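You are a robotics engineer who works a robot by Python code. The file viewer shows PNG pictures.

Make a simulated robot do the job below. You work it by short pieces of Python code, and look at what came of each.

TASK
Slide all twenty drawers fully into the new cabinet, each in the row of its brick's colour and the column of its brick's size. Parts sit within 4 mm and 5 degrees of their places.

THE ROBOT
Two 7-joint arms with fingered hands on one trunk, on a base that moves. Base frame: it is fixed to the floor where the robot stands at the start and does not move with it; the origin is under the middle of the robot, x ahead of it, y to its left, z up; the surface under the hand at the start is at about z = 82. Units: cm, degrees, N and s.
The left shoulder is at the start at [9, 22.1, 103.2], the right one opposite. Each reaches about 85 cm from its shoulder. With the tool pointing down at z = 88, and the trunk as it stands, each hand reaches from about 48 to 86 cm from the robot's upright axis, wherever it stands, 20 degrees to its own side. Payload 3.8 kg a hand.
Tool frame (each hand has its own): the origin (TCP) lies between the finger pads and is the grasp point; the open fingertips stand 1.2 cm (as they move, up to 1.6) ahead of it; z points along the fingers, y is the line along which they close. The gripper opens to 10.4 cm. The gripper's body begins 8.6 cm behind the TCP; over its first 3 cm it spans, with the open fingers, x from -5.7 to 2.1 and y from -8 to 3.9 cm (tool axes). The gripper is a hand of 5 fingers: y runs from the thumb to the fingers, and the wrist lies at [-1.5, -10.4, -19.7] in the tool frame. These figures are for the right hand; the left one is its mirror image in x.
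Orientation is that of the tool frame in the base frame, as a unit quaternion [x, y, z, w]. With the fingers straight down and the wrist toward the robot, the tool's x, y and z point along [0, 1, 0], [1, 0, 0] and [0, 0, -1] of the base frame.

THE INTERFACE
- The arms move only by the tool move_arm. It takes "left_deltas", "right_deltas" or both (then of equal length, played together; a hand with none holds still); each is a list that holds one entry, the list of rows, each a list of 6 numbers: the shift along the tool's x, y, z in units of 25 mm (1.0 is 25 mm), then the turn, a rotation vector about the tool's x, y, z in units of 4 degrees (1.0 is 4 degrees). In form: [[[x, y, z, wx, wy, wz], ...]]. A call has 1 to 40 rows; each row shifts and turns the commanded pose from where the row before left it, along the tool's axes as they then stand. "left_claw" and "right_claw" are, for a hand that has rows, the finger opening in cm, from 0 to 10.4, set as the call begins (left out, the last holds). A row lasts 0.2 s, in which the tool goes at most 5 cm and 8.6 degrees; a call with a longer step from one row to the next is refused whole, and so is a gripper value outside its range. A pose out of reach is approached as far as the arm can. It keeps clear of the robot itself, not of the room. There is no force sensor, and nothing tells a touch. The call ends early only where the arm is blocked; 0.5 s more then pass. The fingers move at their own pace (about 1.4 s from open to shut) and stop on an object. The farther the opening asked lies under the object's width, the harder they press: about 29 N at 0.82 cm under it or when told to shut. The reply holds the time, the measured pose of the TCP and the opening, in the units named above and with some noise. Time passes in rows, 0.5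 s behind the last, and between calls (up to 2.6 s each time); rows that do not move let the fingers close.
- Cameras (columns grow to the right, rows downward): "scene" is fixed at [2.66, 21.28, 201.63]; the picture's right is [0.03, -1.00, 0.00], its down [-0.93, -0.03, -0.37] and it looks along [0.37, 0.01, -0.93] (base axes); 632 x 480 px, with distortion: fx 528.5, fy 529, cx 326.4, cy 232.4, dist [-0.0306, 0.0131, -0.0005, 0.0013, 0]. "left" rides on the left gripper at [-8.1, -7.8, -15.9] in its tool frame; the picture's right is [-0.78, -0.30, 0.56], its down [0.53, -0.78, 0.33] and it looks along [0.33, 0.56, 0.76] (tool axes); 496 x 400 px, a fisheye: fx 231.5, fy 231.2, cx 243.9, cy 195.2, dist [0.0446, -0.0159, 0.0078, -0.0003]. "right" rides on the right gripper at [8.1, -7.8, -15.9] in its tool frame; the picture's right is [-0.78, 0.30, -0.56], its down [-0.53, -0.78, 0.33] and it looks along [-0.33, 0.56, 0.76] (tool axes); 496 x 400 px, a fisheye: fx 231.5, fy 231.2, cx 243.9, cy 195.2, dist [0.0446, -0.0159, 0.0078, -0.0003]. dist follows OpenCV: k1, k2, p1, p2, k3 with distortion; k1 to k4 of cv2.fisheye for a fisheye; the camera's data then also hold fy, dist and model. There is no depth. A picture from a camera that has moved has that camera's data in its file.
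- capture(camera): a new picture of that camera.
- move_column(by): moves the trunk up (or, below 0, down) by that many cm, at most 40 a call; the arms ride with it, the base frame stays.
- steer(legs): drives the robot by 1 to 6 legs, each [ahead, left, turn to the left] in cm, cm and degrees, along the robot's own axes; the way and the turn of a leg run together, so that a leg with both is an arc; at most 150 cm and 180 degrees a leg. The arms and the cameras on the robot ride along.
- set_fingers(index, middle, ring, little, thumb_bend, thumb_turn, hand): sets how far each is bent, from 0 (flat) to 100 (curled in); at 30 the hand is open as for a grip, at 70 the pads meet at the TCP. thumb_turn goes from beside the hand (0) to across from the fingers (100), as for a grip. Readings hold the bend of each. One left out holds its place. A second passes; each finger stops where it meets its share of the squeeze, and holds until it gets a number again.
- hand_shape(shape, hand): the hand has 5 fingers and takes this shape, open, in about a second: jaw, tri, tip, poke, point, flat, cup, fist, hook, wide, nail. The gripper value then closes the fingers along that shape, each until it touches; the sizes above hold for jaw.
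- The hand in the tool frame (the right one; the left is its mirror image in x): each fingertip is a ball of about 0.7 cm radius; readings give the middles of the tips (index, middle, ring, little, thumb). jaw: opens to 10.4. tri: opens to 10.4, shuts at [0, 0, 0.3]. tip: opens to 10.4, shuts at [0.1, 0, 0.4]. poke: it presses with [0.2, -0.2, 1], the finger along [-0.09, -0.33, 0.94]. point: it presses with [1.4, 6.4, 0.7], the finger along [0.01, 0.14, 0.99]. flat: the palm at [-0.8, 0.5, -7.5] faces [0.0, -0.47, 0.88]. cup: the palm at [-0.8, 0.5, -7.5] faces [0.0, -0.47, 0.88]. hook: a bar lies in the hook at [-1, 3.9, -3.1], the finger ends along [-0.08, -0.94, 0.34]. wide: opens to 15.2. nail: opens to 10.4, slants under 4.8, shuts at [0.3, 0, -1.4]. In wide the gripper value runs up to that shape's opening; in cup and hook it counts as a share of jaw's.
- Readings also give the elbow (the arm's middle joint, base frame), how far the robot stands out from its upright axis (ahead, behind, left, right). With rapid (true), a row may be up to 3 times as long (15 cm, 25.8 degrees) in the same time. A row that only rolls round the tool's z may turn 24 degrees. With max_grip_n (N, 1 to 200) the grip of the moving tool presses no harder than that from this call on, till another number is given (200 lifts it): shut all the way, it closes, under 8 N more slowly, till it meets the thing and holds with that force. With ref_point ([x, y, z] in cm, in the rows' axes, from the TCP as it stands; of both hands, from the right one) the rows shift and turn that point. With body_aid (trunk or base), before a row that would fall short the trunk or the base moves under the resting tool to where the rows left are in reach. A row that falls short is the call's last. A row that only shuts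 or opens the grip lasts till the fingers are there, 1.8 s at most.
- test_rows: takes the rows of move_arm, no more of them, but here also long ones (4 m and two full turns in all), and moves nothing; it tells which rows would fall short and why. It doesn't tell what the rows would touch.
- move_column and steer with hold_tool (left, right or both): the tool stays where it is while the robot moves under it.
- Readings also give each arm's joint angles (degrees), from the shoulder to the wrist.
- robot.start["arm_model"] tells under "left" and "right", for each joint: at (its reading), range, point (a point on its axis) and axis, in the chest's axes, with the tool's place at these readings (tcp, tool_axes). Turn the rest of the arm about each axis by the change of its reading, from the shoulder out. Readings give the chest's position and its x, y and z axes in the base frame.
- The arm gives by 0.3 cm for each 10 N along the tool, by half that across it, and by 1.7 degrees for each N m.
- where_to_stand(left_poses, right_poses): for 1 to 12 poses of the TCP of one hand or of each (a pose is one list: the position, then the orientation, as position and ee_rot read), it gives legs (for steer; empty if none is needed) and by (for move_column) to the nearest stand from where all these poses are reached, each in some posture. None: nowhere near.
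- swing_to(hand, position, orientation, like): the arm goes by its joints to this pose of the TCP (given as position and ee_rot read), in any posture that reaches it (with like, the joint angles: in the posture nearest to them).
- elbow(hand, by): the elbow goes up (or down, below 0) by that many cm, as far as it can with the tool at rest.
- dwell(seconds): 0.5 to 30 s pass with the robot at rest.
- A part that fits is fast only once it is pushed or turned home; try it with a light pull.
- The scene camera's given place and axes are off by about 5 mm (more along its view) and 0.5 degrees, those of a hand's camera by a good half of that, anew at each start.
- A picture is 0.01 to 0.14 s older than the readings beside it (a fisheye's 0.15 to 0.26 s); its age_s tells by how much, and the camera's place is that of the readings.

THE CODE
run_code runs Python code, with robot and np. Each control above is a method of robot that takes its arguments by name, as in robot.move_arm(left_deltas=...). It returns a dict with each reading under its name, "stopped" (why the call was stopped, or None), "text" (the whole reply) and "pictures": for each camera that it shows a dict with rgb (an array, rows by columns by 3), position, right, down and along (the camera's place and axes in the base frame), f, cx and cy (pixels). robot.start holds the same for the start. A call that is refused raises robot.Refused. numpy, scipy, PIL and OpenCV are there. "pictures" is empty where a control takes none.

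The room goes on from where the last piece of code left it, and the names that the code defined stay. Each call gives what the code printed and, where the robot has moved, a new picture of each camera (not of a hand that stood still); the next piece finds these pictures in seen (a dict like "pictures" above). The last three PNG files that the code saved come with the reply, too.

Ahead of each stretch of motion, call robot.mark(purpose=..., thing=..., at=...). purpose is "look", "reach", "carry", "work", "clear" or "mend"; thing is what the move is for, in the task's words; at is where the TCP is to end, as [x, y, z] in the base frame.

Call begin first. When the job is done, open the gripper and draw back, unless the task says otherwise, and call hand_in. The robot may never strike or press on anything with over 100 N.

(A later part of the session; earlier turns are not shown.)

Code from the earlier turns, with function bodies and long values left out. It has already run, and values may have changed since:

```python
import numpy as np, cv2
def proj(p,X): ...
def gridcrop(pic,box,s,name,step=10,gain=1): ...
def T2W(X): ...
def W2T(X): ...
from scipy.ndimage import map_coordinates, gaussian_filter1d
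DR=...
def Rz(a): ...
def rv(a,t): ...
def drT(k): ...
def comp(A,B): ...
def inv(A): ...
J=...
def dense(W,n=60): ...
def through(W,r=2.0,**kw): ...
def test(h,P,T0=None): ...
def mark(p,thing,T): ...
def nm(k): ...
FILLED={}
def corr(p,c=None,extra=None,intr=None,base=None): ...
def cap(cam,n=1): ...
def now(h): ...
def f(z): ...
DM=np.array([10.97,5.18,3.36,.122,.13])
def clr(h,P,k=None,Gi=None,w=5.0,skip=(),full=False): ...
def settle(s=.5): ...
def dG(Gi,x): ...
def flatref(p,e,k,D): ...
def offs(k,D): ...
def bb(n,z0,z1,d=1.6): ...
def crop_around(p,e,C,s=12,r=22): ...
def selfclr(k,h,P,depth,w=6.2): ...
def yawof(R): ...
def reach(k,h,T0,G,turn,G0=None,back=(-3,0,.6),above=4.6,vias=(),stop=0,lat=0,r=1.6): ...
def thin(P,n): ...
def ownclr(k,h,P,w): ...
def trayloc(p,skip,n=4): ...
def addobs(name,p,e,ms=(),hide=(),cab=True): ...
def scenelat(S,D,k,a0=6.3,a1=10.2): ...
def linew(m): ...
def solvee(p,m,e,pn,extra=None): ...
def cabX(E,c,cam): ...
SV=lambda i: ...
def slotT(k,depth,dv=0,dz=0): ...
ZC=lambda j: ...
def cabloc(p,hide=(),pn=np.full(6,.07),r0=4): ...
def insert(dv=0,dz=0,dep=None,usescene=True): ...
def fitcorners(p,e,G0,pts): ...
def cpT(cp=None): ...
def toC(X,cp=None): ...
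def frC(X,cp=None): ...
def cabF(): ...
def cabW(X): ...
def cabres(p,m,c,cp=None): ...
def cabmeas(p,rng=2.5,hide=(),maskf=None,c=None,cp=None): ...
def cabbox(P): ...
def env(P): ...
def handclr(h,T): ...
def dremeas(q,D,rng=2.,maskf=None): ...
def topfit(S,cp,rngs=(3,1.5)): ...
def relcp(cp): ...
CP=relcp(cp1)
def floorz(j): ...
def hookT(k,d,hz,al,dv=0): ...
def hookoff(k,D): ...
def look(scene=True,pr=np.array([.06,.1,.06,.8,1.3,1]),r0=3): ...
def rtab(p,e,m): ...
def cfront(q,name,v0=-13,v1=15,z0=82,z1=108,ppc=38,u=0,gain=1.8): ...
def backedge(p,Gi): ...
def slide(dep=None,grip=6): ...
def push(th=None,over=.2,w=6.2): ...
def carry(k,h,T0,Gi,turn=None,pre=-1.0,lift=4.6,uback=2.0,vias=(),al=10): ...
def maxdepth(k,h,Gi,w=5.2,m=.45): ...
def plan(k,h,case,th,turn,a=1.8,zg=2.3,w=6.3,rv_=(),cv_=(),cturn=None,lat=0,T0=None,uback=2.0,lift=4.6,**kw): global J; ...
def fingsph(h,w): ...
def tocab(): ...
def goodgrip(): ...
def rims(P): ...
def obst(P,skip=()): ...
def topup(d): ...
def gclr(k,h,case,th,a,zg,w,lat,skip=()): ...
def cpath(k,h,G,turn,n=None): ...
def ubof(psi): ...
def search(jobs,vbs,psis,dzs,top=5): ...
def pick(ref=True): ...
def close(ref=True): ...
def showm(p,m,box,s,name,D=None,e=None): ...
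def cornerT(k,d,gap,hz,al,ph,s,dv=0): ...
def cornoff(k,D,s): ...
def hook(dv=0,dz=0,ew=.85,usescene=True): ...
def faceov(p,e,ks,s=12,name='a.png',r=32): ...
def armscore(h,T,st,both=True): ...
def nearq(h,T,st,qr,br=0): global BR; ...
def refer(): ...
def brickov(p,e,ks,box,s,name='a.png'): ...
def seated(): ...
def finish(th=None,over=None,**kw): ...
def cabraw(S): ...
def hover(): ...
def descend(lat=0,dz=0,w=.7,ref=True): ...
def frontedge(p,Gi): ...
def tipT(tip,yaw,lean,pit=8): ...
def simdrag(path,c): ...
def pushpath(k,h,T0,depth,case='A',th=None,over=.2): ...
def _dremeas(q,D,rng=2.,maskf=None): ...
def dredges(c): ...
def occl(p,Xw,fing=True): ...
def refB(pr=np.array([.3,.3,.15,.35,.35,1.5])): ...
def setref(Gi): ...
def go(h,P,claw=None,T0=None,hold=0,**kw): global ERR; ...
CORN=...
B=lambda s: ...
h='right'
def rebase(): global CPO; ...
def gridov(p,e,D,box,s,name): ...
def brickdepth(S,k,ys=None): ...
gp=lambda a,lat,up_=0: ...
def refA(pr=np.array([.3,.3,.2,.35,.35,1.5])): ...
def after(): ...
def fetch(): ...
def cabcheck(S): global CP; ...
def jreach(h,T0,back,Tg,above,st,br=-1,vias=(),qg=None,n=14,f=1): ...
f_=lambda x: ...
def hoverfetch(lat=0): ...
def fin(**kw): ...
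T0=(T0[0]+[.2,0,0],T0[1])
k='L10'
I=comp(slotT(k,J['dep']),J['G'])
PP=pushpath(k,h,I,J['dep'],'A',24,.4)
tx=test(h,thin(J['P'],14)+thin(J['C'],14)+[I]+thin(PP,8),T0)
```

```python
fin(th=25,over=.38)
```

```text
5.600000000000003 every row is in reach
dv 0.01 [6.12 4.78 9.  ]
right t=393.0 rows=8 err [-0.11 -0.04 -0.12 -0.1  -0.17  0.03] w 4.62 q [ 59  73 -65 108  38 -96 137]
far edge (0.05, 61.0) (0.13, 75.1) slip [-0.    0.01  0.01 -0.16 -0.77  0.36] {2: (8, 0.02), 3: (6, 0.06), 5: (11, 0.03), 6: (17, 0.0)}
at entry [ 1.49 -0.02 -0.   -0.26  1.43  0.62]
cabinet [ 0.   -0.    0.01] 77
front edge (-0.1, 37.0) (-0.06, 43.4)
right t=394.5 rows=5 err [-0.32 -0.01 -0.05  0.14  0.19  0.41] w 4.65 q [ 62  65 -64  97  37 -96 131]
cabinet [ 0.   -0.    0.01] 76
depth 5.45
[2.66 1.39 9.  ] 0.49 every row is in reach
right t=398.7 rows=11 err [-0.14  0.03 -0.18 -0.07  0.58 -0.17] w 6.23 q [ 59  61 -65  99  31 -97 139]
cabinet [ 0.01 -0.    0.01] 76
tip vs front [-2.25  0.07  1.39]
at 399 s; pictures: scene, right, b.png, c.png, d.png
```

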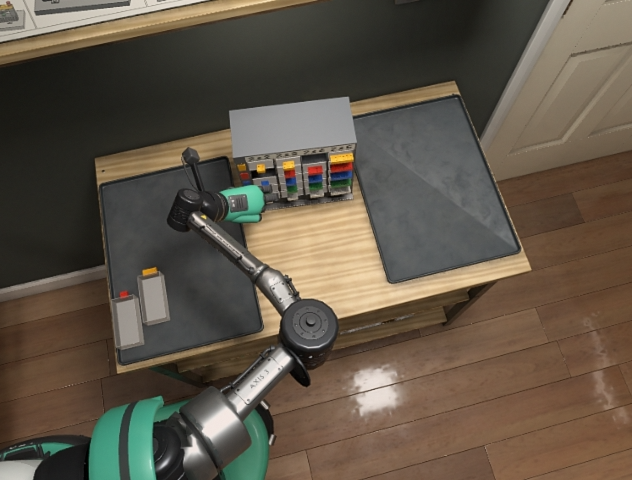

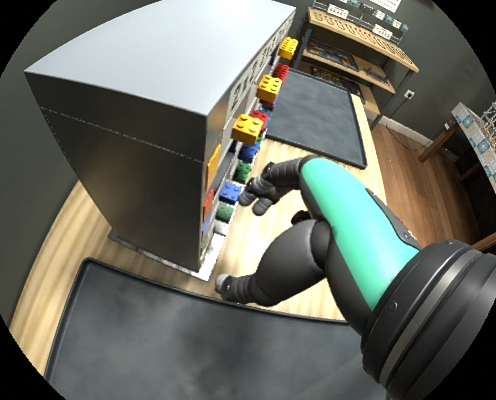

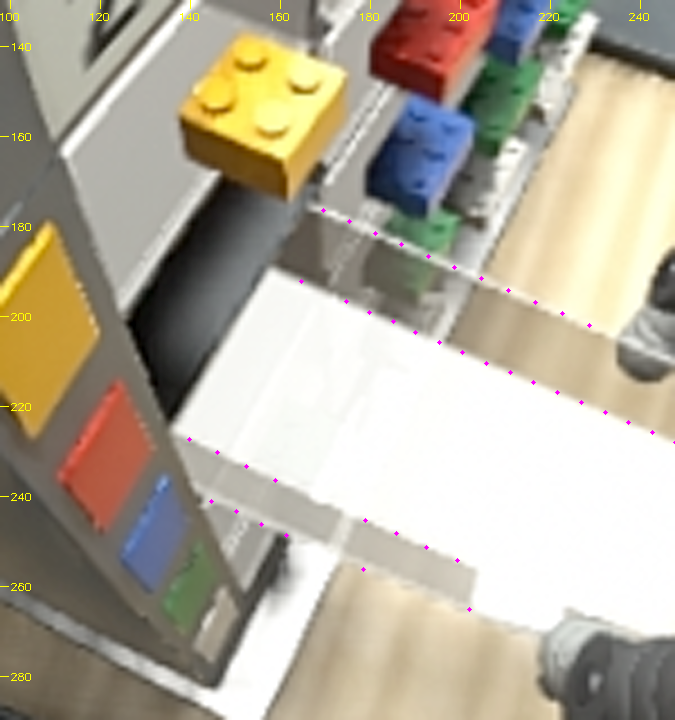

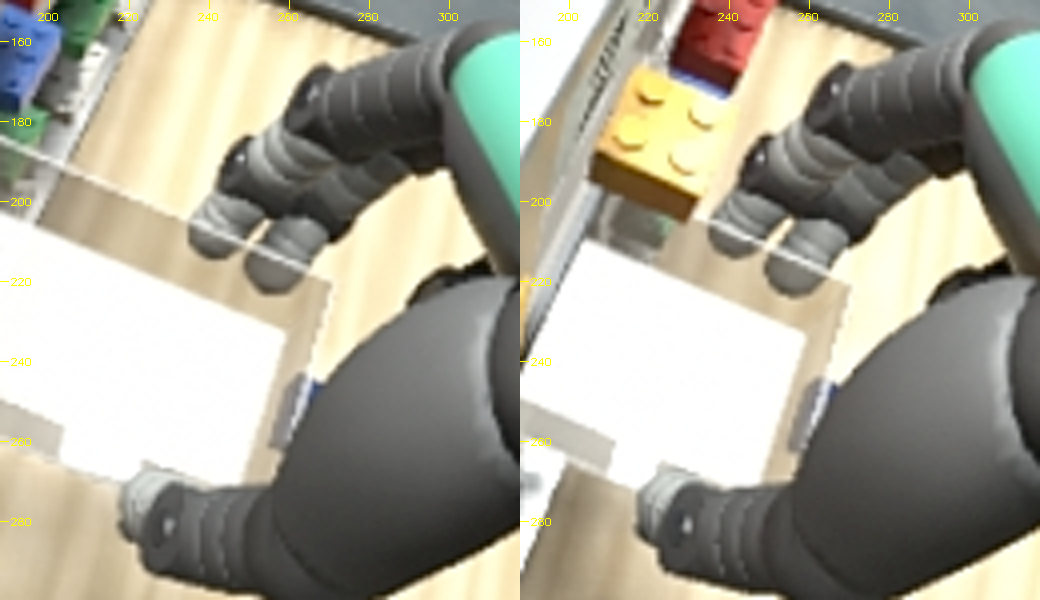

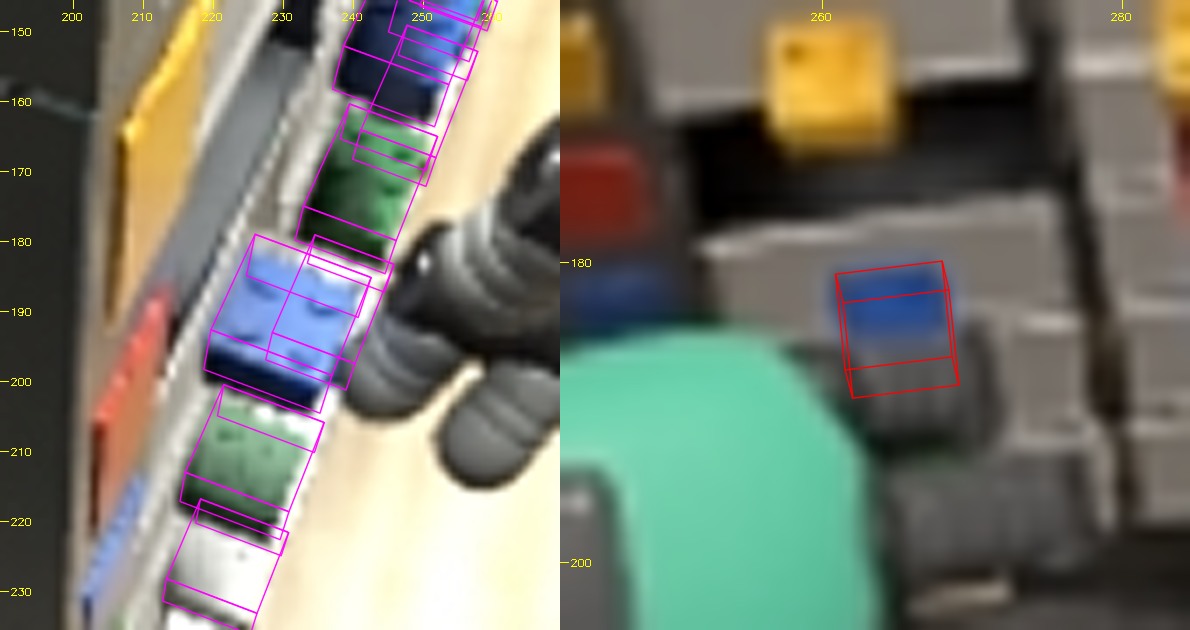

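```python
T0=now(h); T0=(T0[0]+[.1,0,0],T0[1]); k='L4'
for th,a in ((15,1.45),(21,1.45)):
    plan('L4','right','A',th,180,a=a,zg=2.5,w=6.6,lat=.1,back=(-4,0,.3),rv_=[(-6,26,94)],cv_=[(-12,28,94),(-13,14,100)],cturn=180,T0=T0,stop=2.3,above=4.4); print(gclr(k,h,'A',th,a,2.5,6.6,.1))
    I=comp(slotT(k,J['dep']),J['G']); PP=pushpath(k,h,I,J['dep'],'A',22,.4); print(clr(h,dense(PP,2),k,w=6.2),test(h,thin(J['P'],16)+[comp(drT(k),J['G'])]+thin(J['C'],16)+[I]+thin(PP,5),T0)[:250])
```

```text
L4 yellow 2x4 drawer rows 30 28 depth 5.9 | reach clr [5.23 1.22 9.  ] own 0.77 carry clr [6.76 2.77 0.91] end [5.23 1.22 9.  ] push [2.73 1.15 9.  ]
every row is in reach
idx 0.76 mid 1.51 thumb 1.82 hand 3.38 own 0.53 tipz [2.35 1.91 2.23]
[2.79 0.8  9.  ] every row is in reach
L4 yellow 2x4 drawer rows 30 28 depth 5.9 | reach clr [5.36 1.28 9.  ] own 0.73 carry clr [6.84 2.85 0.91] end [5.36 1.28 9.  ] push [3.16 1.12 9.  ]
every row is in reach
idx 0.75 mid 1.43 thumb 1.83 hand 3.62 own 0.53 tipz [2.45 1.84 2.24]
[2.79 0.8  9.  ] every row is in reach
at 399 s; pictures: scene
```

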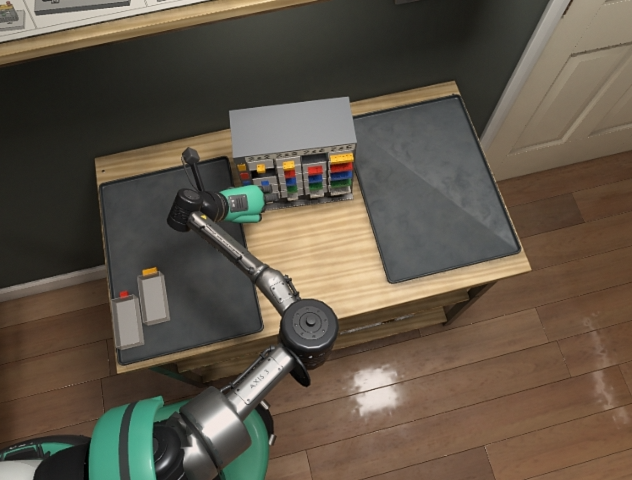

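```python
plan('L4','right','A',18,180,a=1.6,zg=2.45,w=6.7,lat=0,back=(-4,0,.3),rv_=[(-6,26,94)],cv_=[(-12,28,94),(-13,14,100)],cturn=180,T0=T0,stop=2.3,above=4.4); print(gclr(k,h,'A',18,1.6,2.45,6.7,0))
hoverfetch(0)
```

```text
L4 yellow 2x4 drawer rows 30 28 depth 5.8 | reach clr [5.17 1.09 9.  ] own 0.86 carry clr [6.69 2.71 0.91] end [5.17 1.09 9.  ] push [2.93 1.16 9.  ]
every row is in reach
idx 0.58 mid 1.34 thumb 1.78 hand 3.36 own 0.68 tipz [2.35 1.83 2.18]
right t=405.0 rows=30 err [ 0.14 -0.06 -0.06  0.3  -0.1   0.14] w 6.62 q [ 60  46 -69  81 109 -76 -58]
own drawer vs map [-0.35 -0.26  0.   -0.   -0.   -0.26] {2: 0.79, 3: -0.11, 5: -0.16, 6: 0.62, 10: 0.23, 11: 0.7, 12: -0.65, 13: 0.44} others e [-0.07  0.04  0.03 -0.04 -0.06 -0.17]
tips [ 2.88 -3.82  4.64  1.17 -3.66  4.09  1.9   4.42  4.39]
hover 6-dof [ 0.04 -0.07 -0.15  0.04 -0.06  0.26] {2: (16, 0.03), 3: (15, -0.04), 5: (18, 0.05), 6: (18, -0.04), 10: (11, 0.04), 11: (8, -0.01), 12: (6, -0.06)}
right t=406.5 rows=3 err [-0.07 -0.28  0.09 -0.23  0.05  0.35] w 6.62 q [ 60  44 -72  78 109 -74 -60]
tips [ 2.74 -3.83  2.35  1.02 -3.67  1.79  1.76  4.4   2.17]
width 4.59 [[0.96, 3.07, 0.41], [-0.81, 2.9, 0.35]] [0.0, -3.3, 0.31]
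e [-0.1  -0.03 -0.    0.05 -0.16 -0.05] ['L5'] moved [-0.21 -0.06  0.    0.    0.   -0.77] vs plan [-0.08 -0.05 -0.15 -0.16  0.02 -0.9 ] {2: 1.04, 3: -0.1, 5: 0.05, 6: 0.98, 10: 0.08, 11: 0.73, 13: 1.22} tips y [-3.06 -2.92  3.29]
6-dof [ 0.    0.02  0.01 -0.23 -0.08 -0.18] {2: (14, 0.03), 3: (14, -0.07), 5: (12, -0.07), 6: (13, 0.05), 10: (11, 0.02), 11: (8, 0.02), 12: (1, 0.13)} far end shift [ 0.01 -0.02  0.02]
{2: 0.97, 3: -0.05, 5: -0.05, 6: 0.94, 10: 0.15, 11: 0.66, 13: 1.32}
[6.86 2.86 0.91] every row is in reach
right t=414.2 rows=28 err [-0.31  0.2   0.   -0.12  0.01 -0.51] w 4.59 q [ 56 102 -63 114  45 -67 128]
cabinet [ 0.01  0.   -0.01] 76
e [ 0.07  0.03 -0.12 -0.06  0.04 -0.02] n 142 rms 0.24 slip [-0.03  0.03 -0.01  0.51  0.28 -0.78] {2: (6, 0.02), 3: (13, 0.14), 5: (12, 0.02), 6: (14, 0.0), 10: (11, 0.05), 11: (7, 0.04)}
corner: vision [-1.06  0.44  0.25  0.51  9.83  6.73] kinem [-1.1   0.35  0.27  0.42  9.76  6.83] scene [-0.02, 0.16, 23.0]
at 415 s; pictures: scene, right, a.png
```

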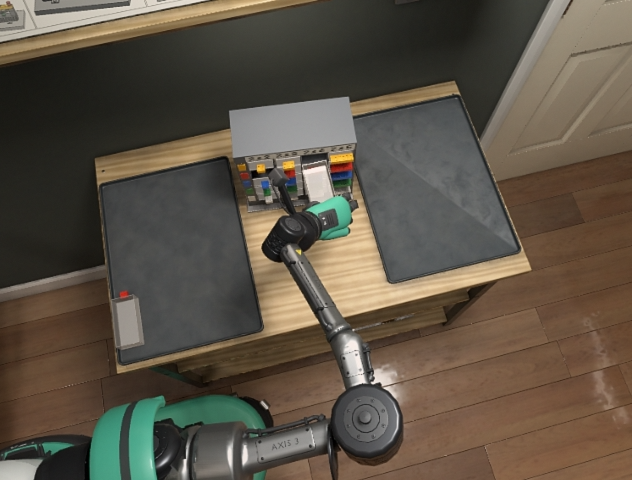

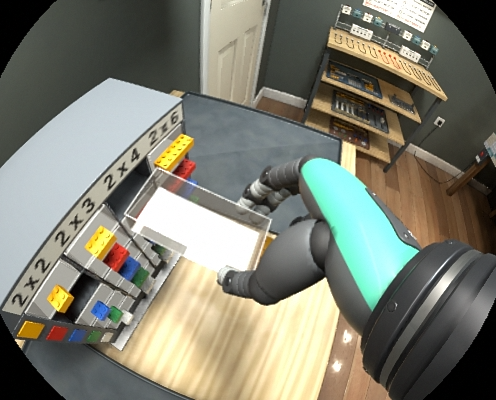

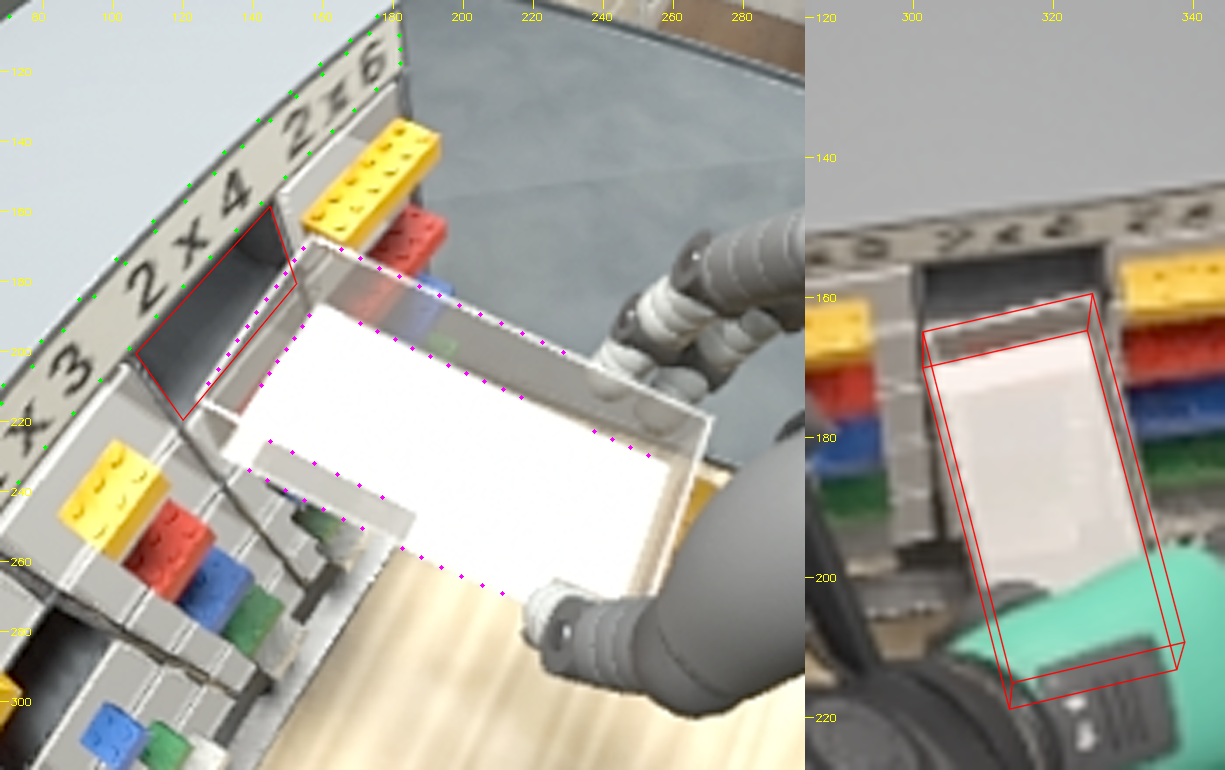

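```python
fin(th=22,over=.42)
```

```text
5.400000000000004 every row is in reach
dv 0.0 [7.29 4.71 9.  ]
right t=416.7 rows=8 err [-0.26 -0.1   0.12  0.18 -0.17  0.1 ] w 4.58 q [ 60  86 -56 103  46 -88 119]
far edge (0.07, 73.0) (0.11, 72.2) slip [-0.01  0.02  0.01 -0.4  -0.6   0.79] {2: (7, 0.06), 3: (11, 0.07), 5: (11, 0.04), 6: (16, 0.01)}
at entry [ 1.21  0.02  0.07 -0.14  1.22  1.11]
cabinet [-0.01 -0.01  0.09] 73
front edge (-0.14, 40.3) (-0.1, 40.0)
right t=418.6 rows=5 err [-0.05  0.12 -0.02 -0.28  0.14  0.36] w 4.66 q [ 66  76 -59  91  43 -90 114]
cabinet [-0.01 -0.    0.05] 71
depth 5.38
[2.84 0.81 9.  ] 0.27 every row is in reach
right t=422.7 rows=11 err [-0.22 -0.17 -0.06 -0.14  0.42 -0.02] w 6.26 q [ 64  73 -58  94  40 -93 120]
cabinet [-0.02 -0.01  0.14] 72
tip vs front [-2.34 -0.07  1.68]
at 423 s; pictures: scene, right, b.png, c.png, d.png
```

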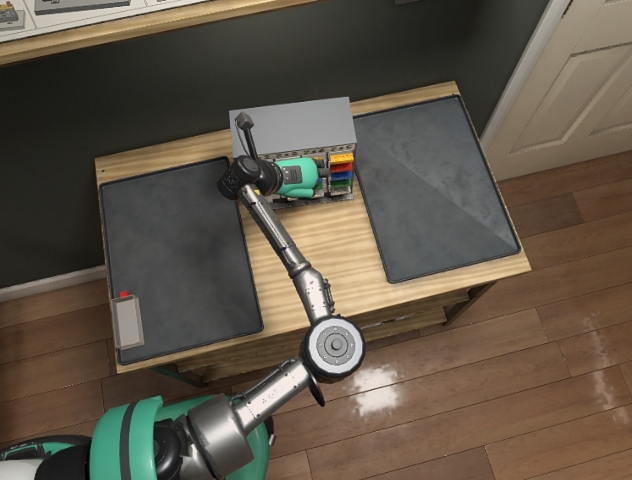

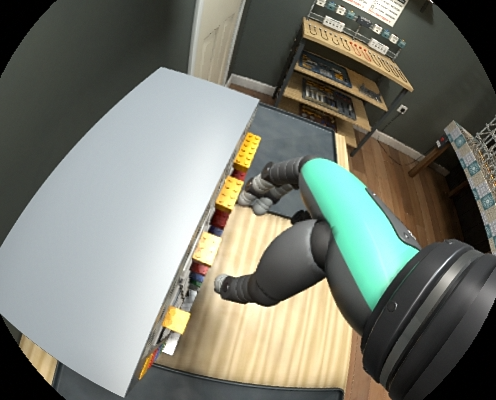

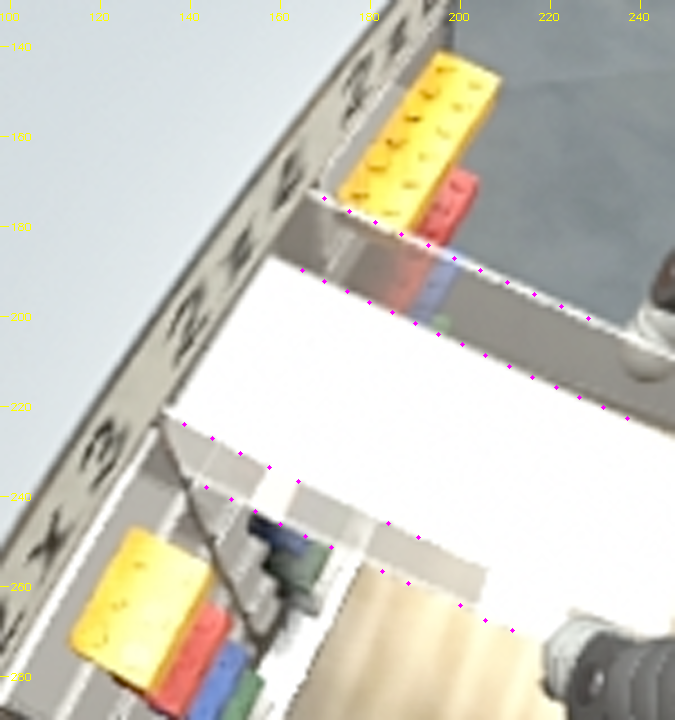

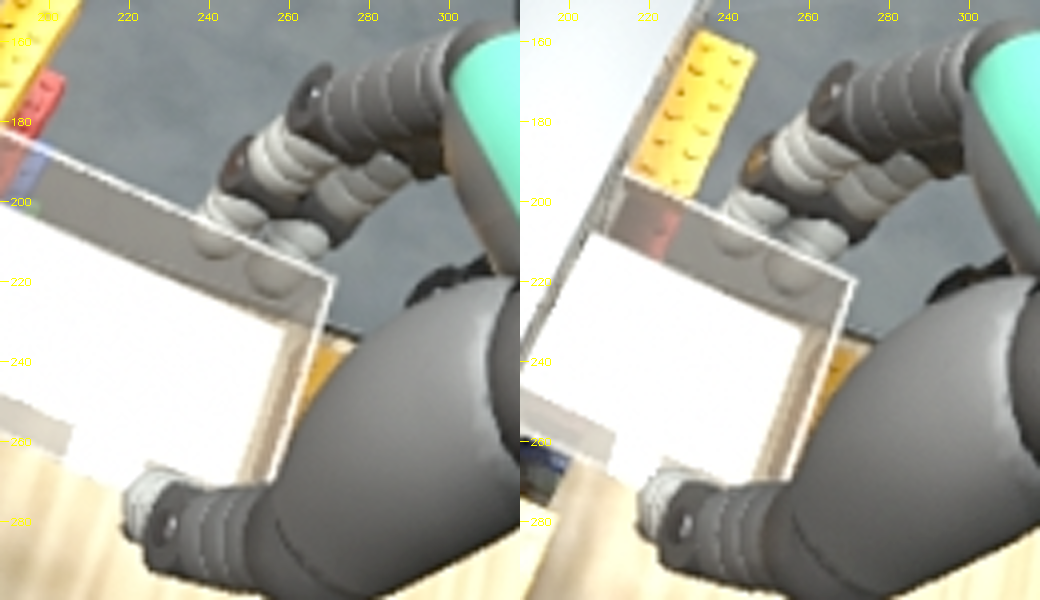

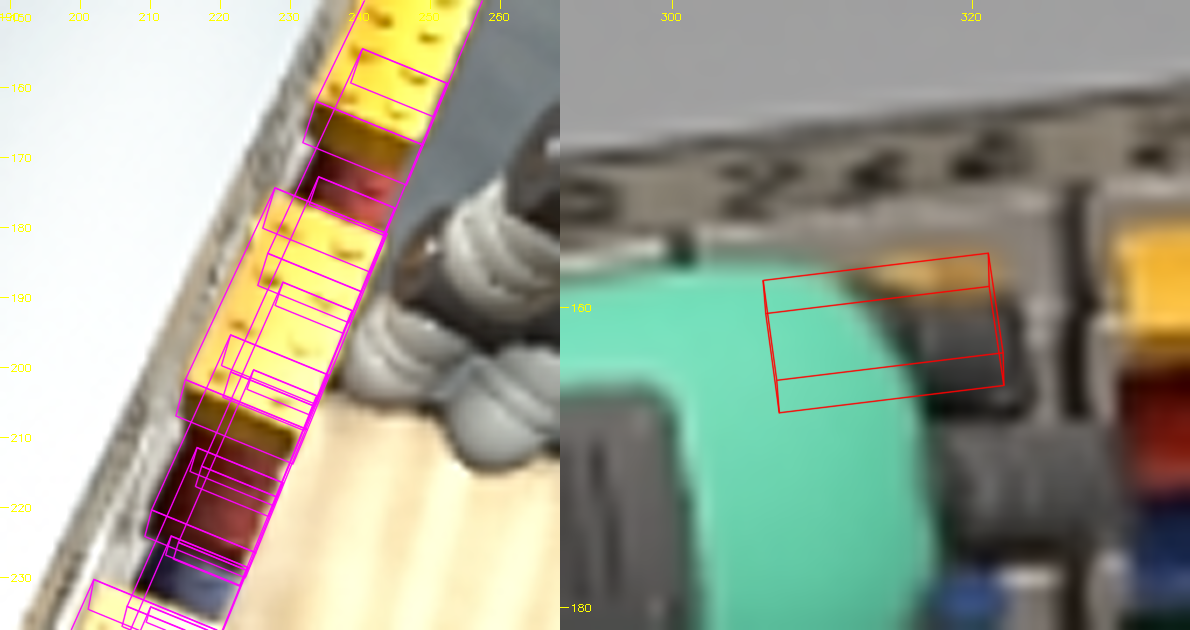

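```python
p=J['p3']; e=J['e3']; q=corr(p,extra=e); print(toC(W2T(q['position'])))
def frontpos(p,e,k):
    q=corr(p,extra=e); D=hookT(k,DM[0],0,0); n=DR[k][4]; a=np.arange(-.9,.9,.02); out=[]
    for y in np.linspace(-.4*n+.3,.4*n-.3,7):
        uv=proj(q,T2W(np.c_[a,0*a+y,0*a+2.16]@D[1].T+D[0])).astype(np.float32)[:,None]; im=cv2.remap(q['rgb'].astype(np.float32),uv[...,0],uv[...,1],cv2.INTER_CUBIC)[:,0]
        out.append(a[gaussian_filter1d(im[:,0]-im[:,2],3,order=1).argmin()])
    return np.median(out).round(2)
print({o:frontpos(p,e,o) for o in ('L7','R2','L4','R6')})
brickov(p,e,['L7','R2','L4','R6'],(140,120,280,350),5)
```

```text
[ -1.67   8.07 120.2 ]
{'L7': np.float64(-0.02), 'R2': np.float64(-0.06), 'L4': np.float64(0.0), 'R6': np.float64(0.08)}
at 423 s; pictures: a.png
```

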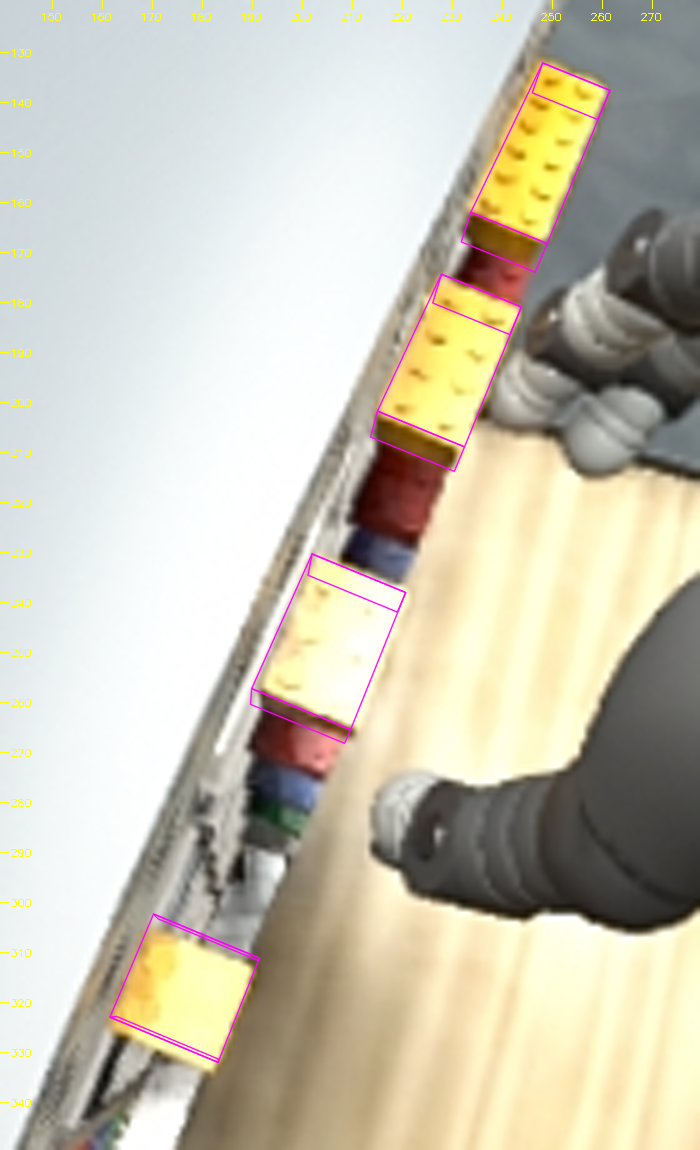

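```python
T0=now(h); T0=(T0[0]+[.2,0,0],T0[1]); k='L5'
for th,a in ((12,1.8),):
    plan('L5','right','A',th,180,a=a,zg=2.82,w=7,lat=.25,back=(-4,0,.3),rv_=[(-7,26,97)],cv_=[(-13,33,93),(-12,18,97)],cturn=180,T0=T0,stop=2.0,above=4.2); print(gclr(k,h,'A',th,a,2.82,7,.25))
    I=comp(slotT(k,J['dep']),J['G']); PP=pushpath(k,h,I,J['dep'],'A',22,.4); print(clr(h,dense(PP,2),k,w=6.2),test(h,thin(J['P'],16)+[comp(drT(k),J['G'])]+thin(J['C'],16)+[I]+thin(PP,5),T0)[:250])
```

```text
L5 red 2x2 drawer rows 30 28 depth 5.9 | reach clr [4.22 2.34 9.  ] own 0.85 carry clr [7.67 4.34 0.96] end [5.68 2.34 9.  ] push [1.14 0.68 9.  ]
every row is in reach
idx 0.67 mid 0.32 thumb 2.14 hand 3.72 own 0.58 tipz [2.63 2.27 2.55]
[1.27 1.02 9.  ] every row is in reach
at 423 s; pictures: scene
```

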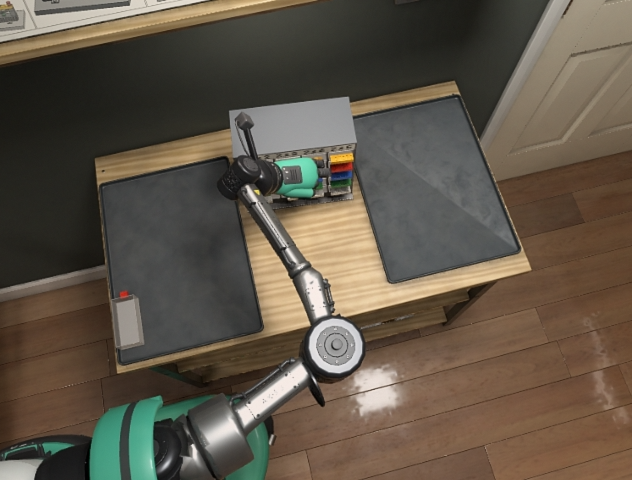

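```python
hoverfetch(.2)
```

```text
right t=429.1 rows=30 err [ 0.06  0.11  0.22  0.33 -0.26 -0.13] w 7.09 q [ 56  46 -69  98  99 -67 -46]
own drawer vs map [ 0.01  0.06 -0.   -0.   -0.   -0.11] {2: 0.81, 3: -0.08, 5: 0.05, 6: 0.84, 10: 0.04, 11: 0.82, 12: -0.04, 13: 0.85} others e [0. 0. 0. 0. 0. 0.]
tips [ 2.67 -4.2   4.84  1.05 -4.13  4.52  1.81  4.36  4.69]
hover 6-dof [ 0.02 -0.02 -0.03  0.04 -0.12  0.02] {2: (17, 0.0), 3: (16, -0.04), 5: (18, 0.02), 6: (16, -0.02), 10: (11, 0.06), 11: (9, -0.01), 12: (8, -0.01)}
right t=430.6 rows=3 err [-0.05  0.24 -0.02 -0.06 -0.11 -0.  ] w 7.09 q [ 55  46 -71  96  98 -65 -47]
tips [ 2.79 -4.32  2.53  1.17 -4.25  2.21  1.92  4.24  2.44]
width 4.57 [[0.89, 2.81, 0.36], [-0.71, 2.88, 0.29]] [0.0, -3.36, 0.3]
e [0. 0. 0. 0. 0. 0.] [] moved [-0.09  0.19  0.    0.   -0.    0.31] vs plan [-0.13  0.19  0.03 -0.05 -0.14  0.43] {2: 0.82, 3: -0.22, 5: -0.15, 6: 0.79, 10: 0.01, 11: 1.05, 13: 0.59} tips y [-2.98 -3.03  3.2 ]
6-dof [ 0.04 -0.03 -0.12 -0.13 -0.24 -0.19] {2: (12, 0.01), 3: (14, -0.01), 5: (12, -0.07), 6: (15, 0.03), 10: (11, 0.07), 11: (8, 0.13)} far end shift [ 0.05 -0.06 -0.08]
{2: 0.91, 3: -0.03, 5: -0.12, 6: 0.85, 10: 0.17, 11: 0.84, 13: 1.23}
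[7.67 4.33 0.96] every row is in reach
right t=438.7 rows=28 err [ 0.2  -0.12 -0.12 -0.14  0.28  0.04] w 4.52 q [ 56  84 -61 118  41 -90 133]
cabinet [ 0.    0.   -0.01] 75
e [-0.02 -0.   -0.16 -0.11 -0.18 -0.04] n 164 rms 0.3 slip [ 0.03  0.01 -0.02  0.49  0.27 -0.5 ] {2: (9, 0.0), 3: (11, 0.24), 5: (12, 0.04), 6: (18, -0.02), 10: (11, -0.02), 11: (8, -0.14), 13: (3, -0.25)}
corner: vision [-0.47  0.37  0.42  0.43  9.79  7.5 ] kinem [-0.66  0.45  0.3   0.46  9.7   7.63] scene [-0.06, -0.08, 24.0]
at 439 s; pictures: scene, right, a.png
```

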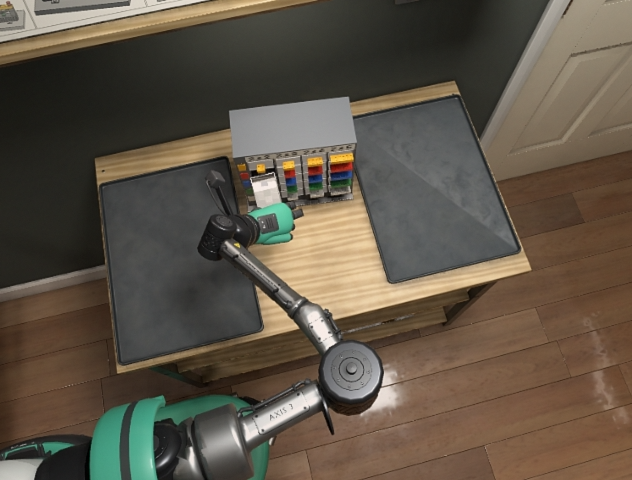

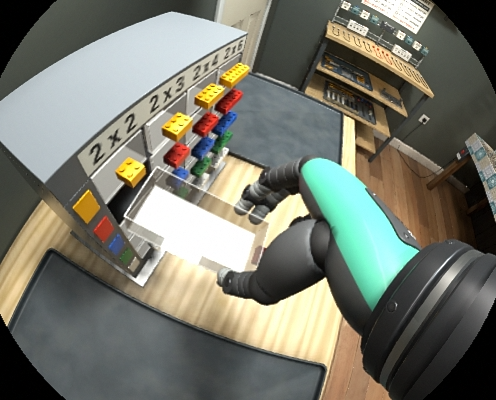

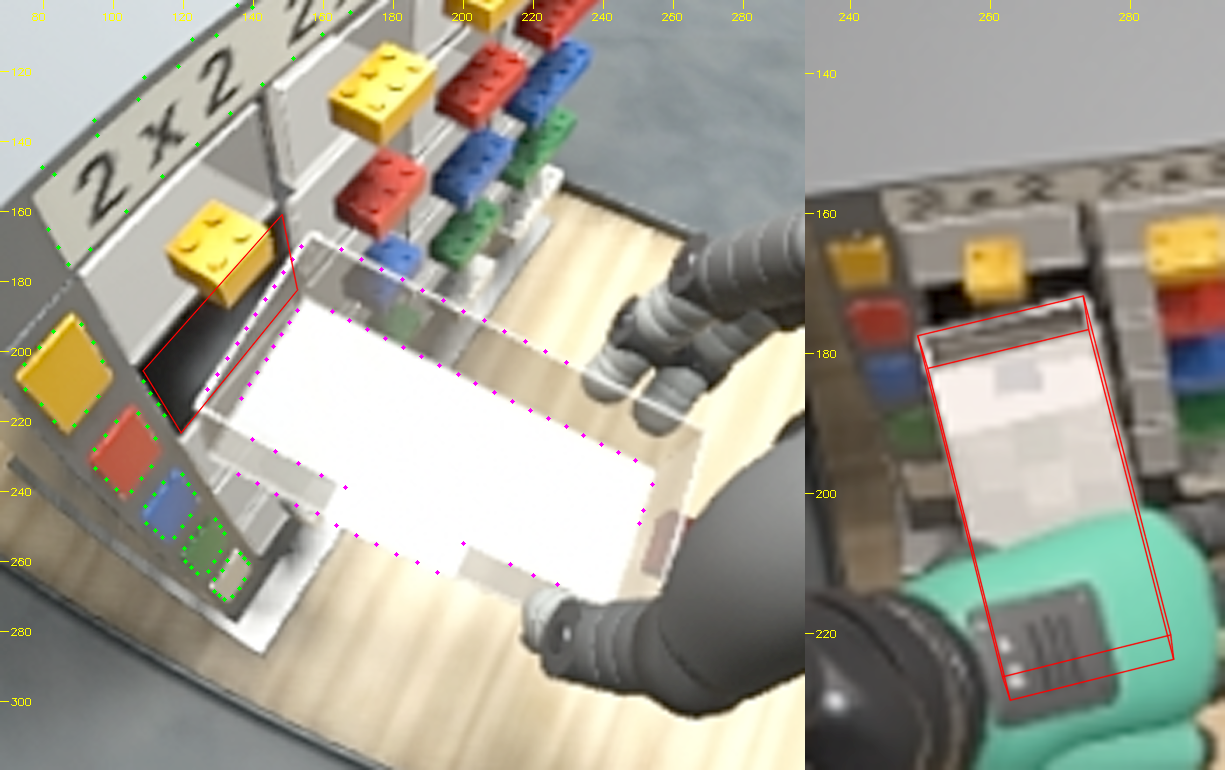

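```python
fin(th=23,over=.42)
```

```text
5.600000000000003 every row is in reach
dv 0.04 [5.6  4.78 9.  ]
right t=441.8 rows=8 err [-0.14 -0.04 -0.08 -0.15  0.13  0.33] w 4.52 q [  62   70  -60  104   42 -105  127]
far edge (0.07, 66.4) (-0.47, 30.7) slip [ 0.    0.05  0.01  0.14 -1.6  -0.67] {2: (8, 0.01), 3: (6, 0.06), 5: (11, 0.02), 6: (15, -0.02)}
at entry [ 1.5  -0.18  0.03 -0.06  1.97 -0.14]
cabinet [ 0.   -0.    0.01] 76
front edge (-0.1, 36.4) (-0.0, 41.6)
right t=443.2 rows=5 err [-0.21 -0.12 -0.11  0.26  0.05 -0.2 ] w 4.6 q [  66   61  -60   92   39 -105  121]
cabinet [ 0.   -0.   -0.01] 76
depth 5.58
[1.5  1.15 9.  ] 0.24 every row is in reach
right t=447.8 rows=11 err [-0.26  0.17 -0.06 -0.06  0.25 -0.14] w 6.29 q [  64   61  -63  100   34 -102  135]
cabinet [ 0.  0. -0.] 75
tip vs front [-2.25  0.34  1.68]
at 448 s; pictures: scene, right, b.png, c.png, d.png
```

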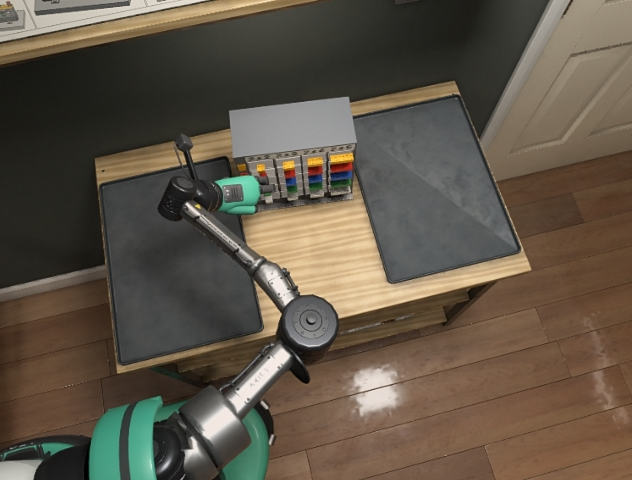

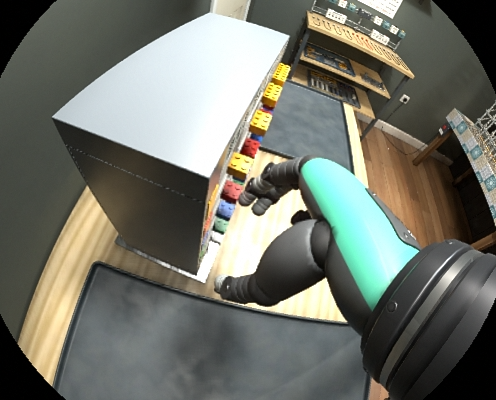

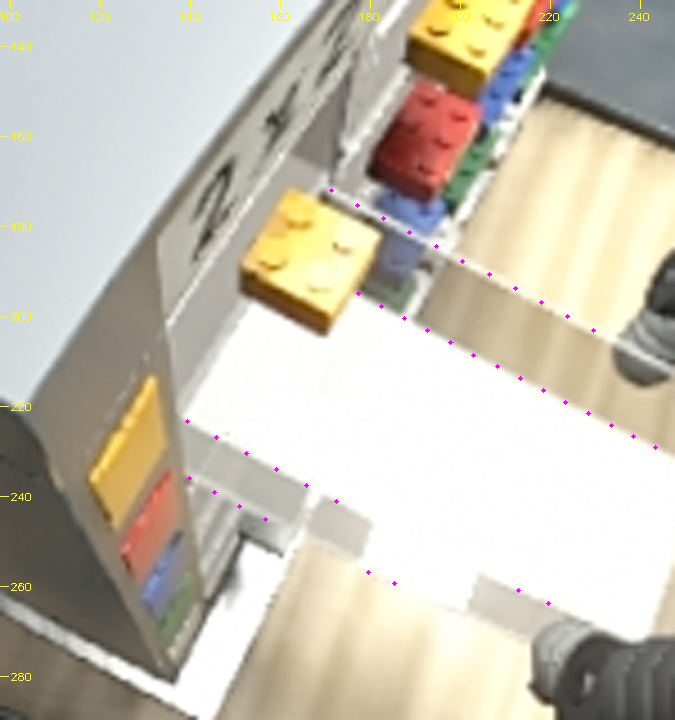

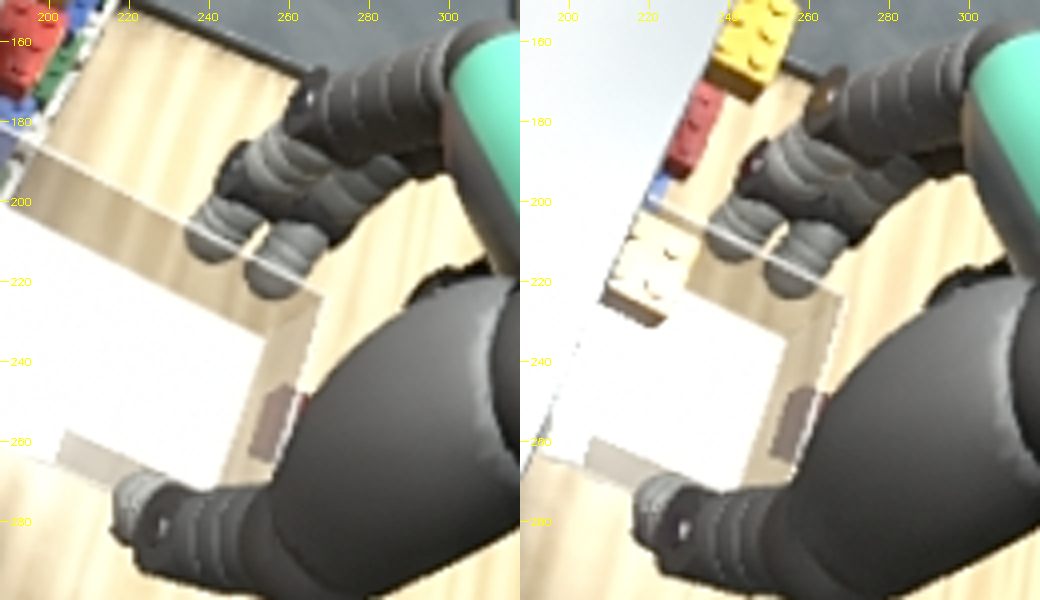

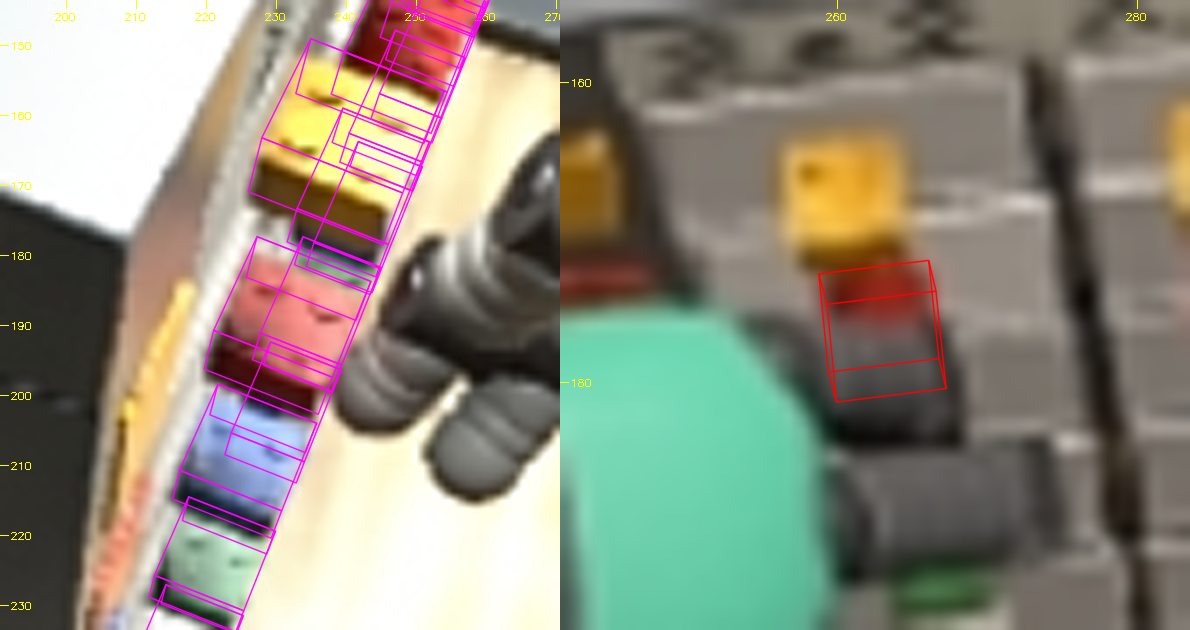

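```python
T0=now(h); T0=(T0[0]+[.2,0,0],T0[1]); u=cabF()[1][:,0]; A=(T0[0]-u*3,T0[1]); Bq=(T0[0]-u*18+[0,-7,-1],Rz(6)@rv([0,1,0],-np.radians(10))@T0[1])
P1=through([T0,A],vend=.8); P2=through([A,Bq]); print(len(P1),len(P2),clr(h,P2,w=10.4),test(h,P1+P2,T0)); assert test(h,P1+P2,T0).startswith('every')
mark('clear',nm(k),Bq); go(h,P1,T0=T0); go(h,P2,T0=A,claw=10.4); settle()
p=cap(h,8); S=cap('scene',10); cabcheck(S); e,m,C=cabloc(p); print(e,len(m['E']),len(FILLED),CP)
brickov(p,e,list(DR),(20,60,250,330),4.5,'a.png'); gridcrop(p,(20,60,250,330),4.5,'b.png',gain=1.1); gridcrop(S,(225,140,365,215),9,'c.png',gain=1.2)
```

```text
2 7 [5.62 4.24 9.  ] every row is in reach
right t=448.7 rows=2 err [-0.03  0.07 -0.12  0.03 -0.22  0.34] w 6.24 q [  61   66  -62  108   35 -103  138]
right t=450.6 rows=7 err [-0.   -0.03 -0.22  0.24  0.18  0.28] w 9.83 q [ 49 110 -70 140  31 -73 157]
cabinet [ 0.01 -0.    0.  ] 77
[ 0.    0.08 -0.08 -0.08 -0.02 -0.16] 146 20 [ 2.67  0.13 -6.56]
at 451 s; pictures: scene, right, a.png, b.png, c.png
```

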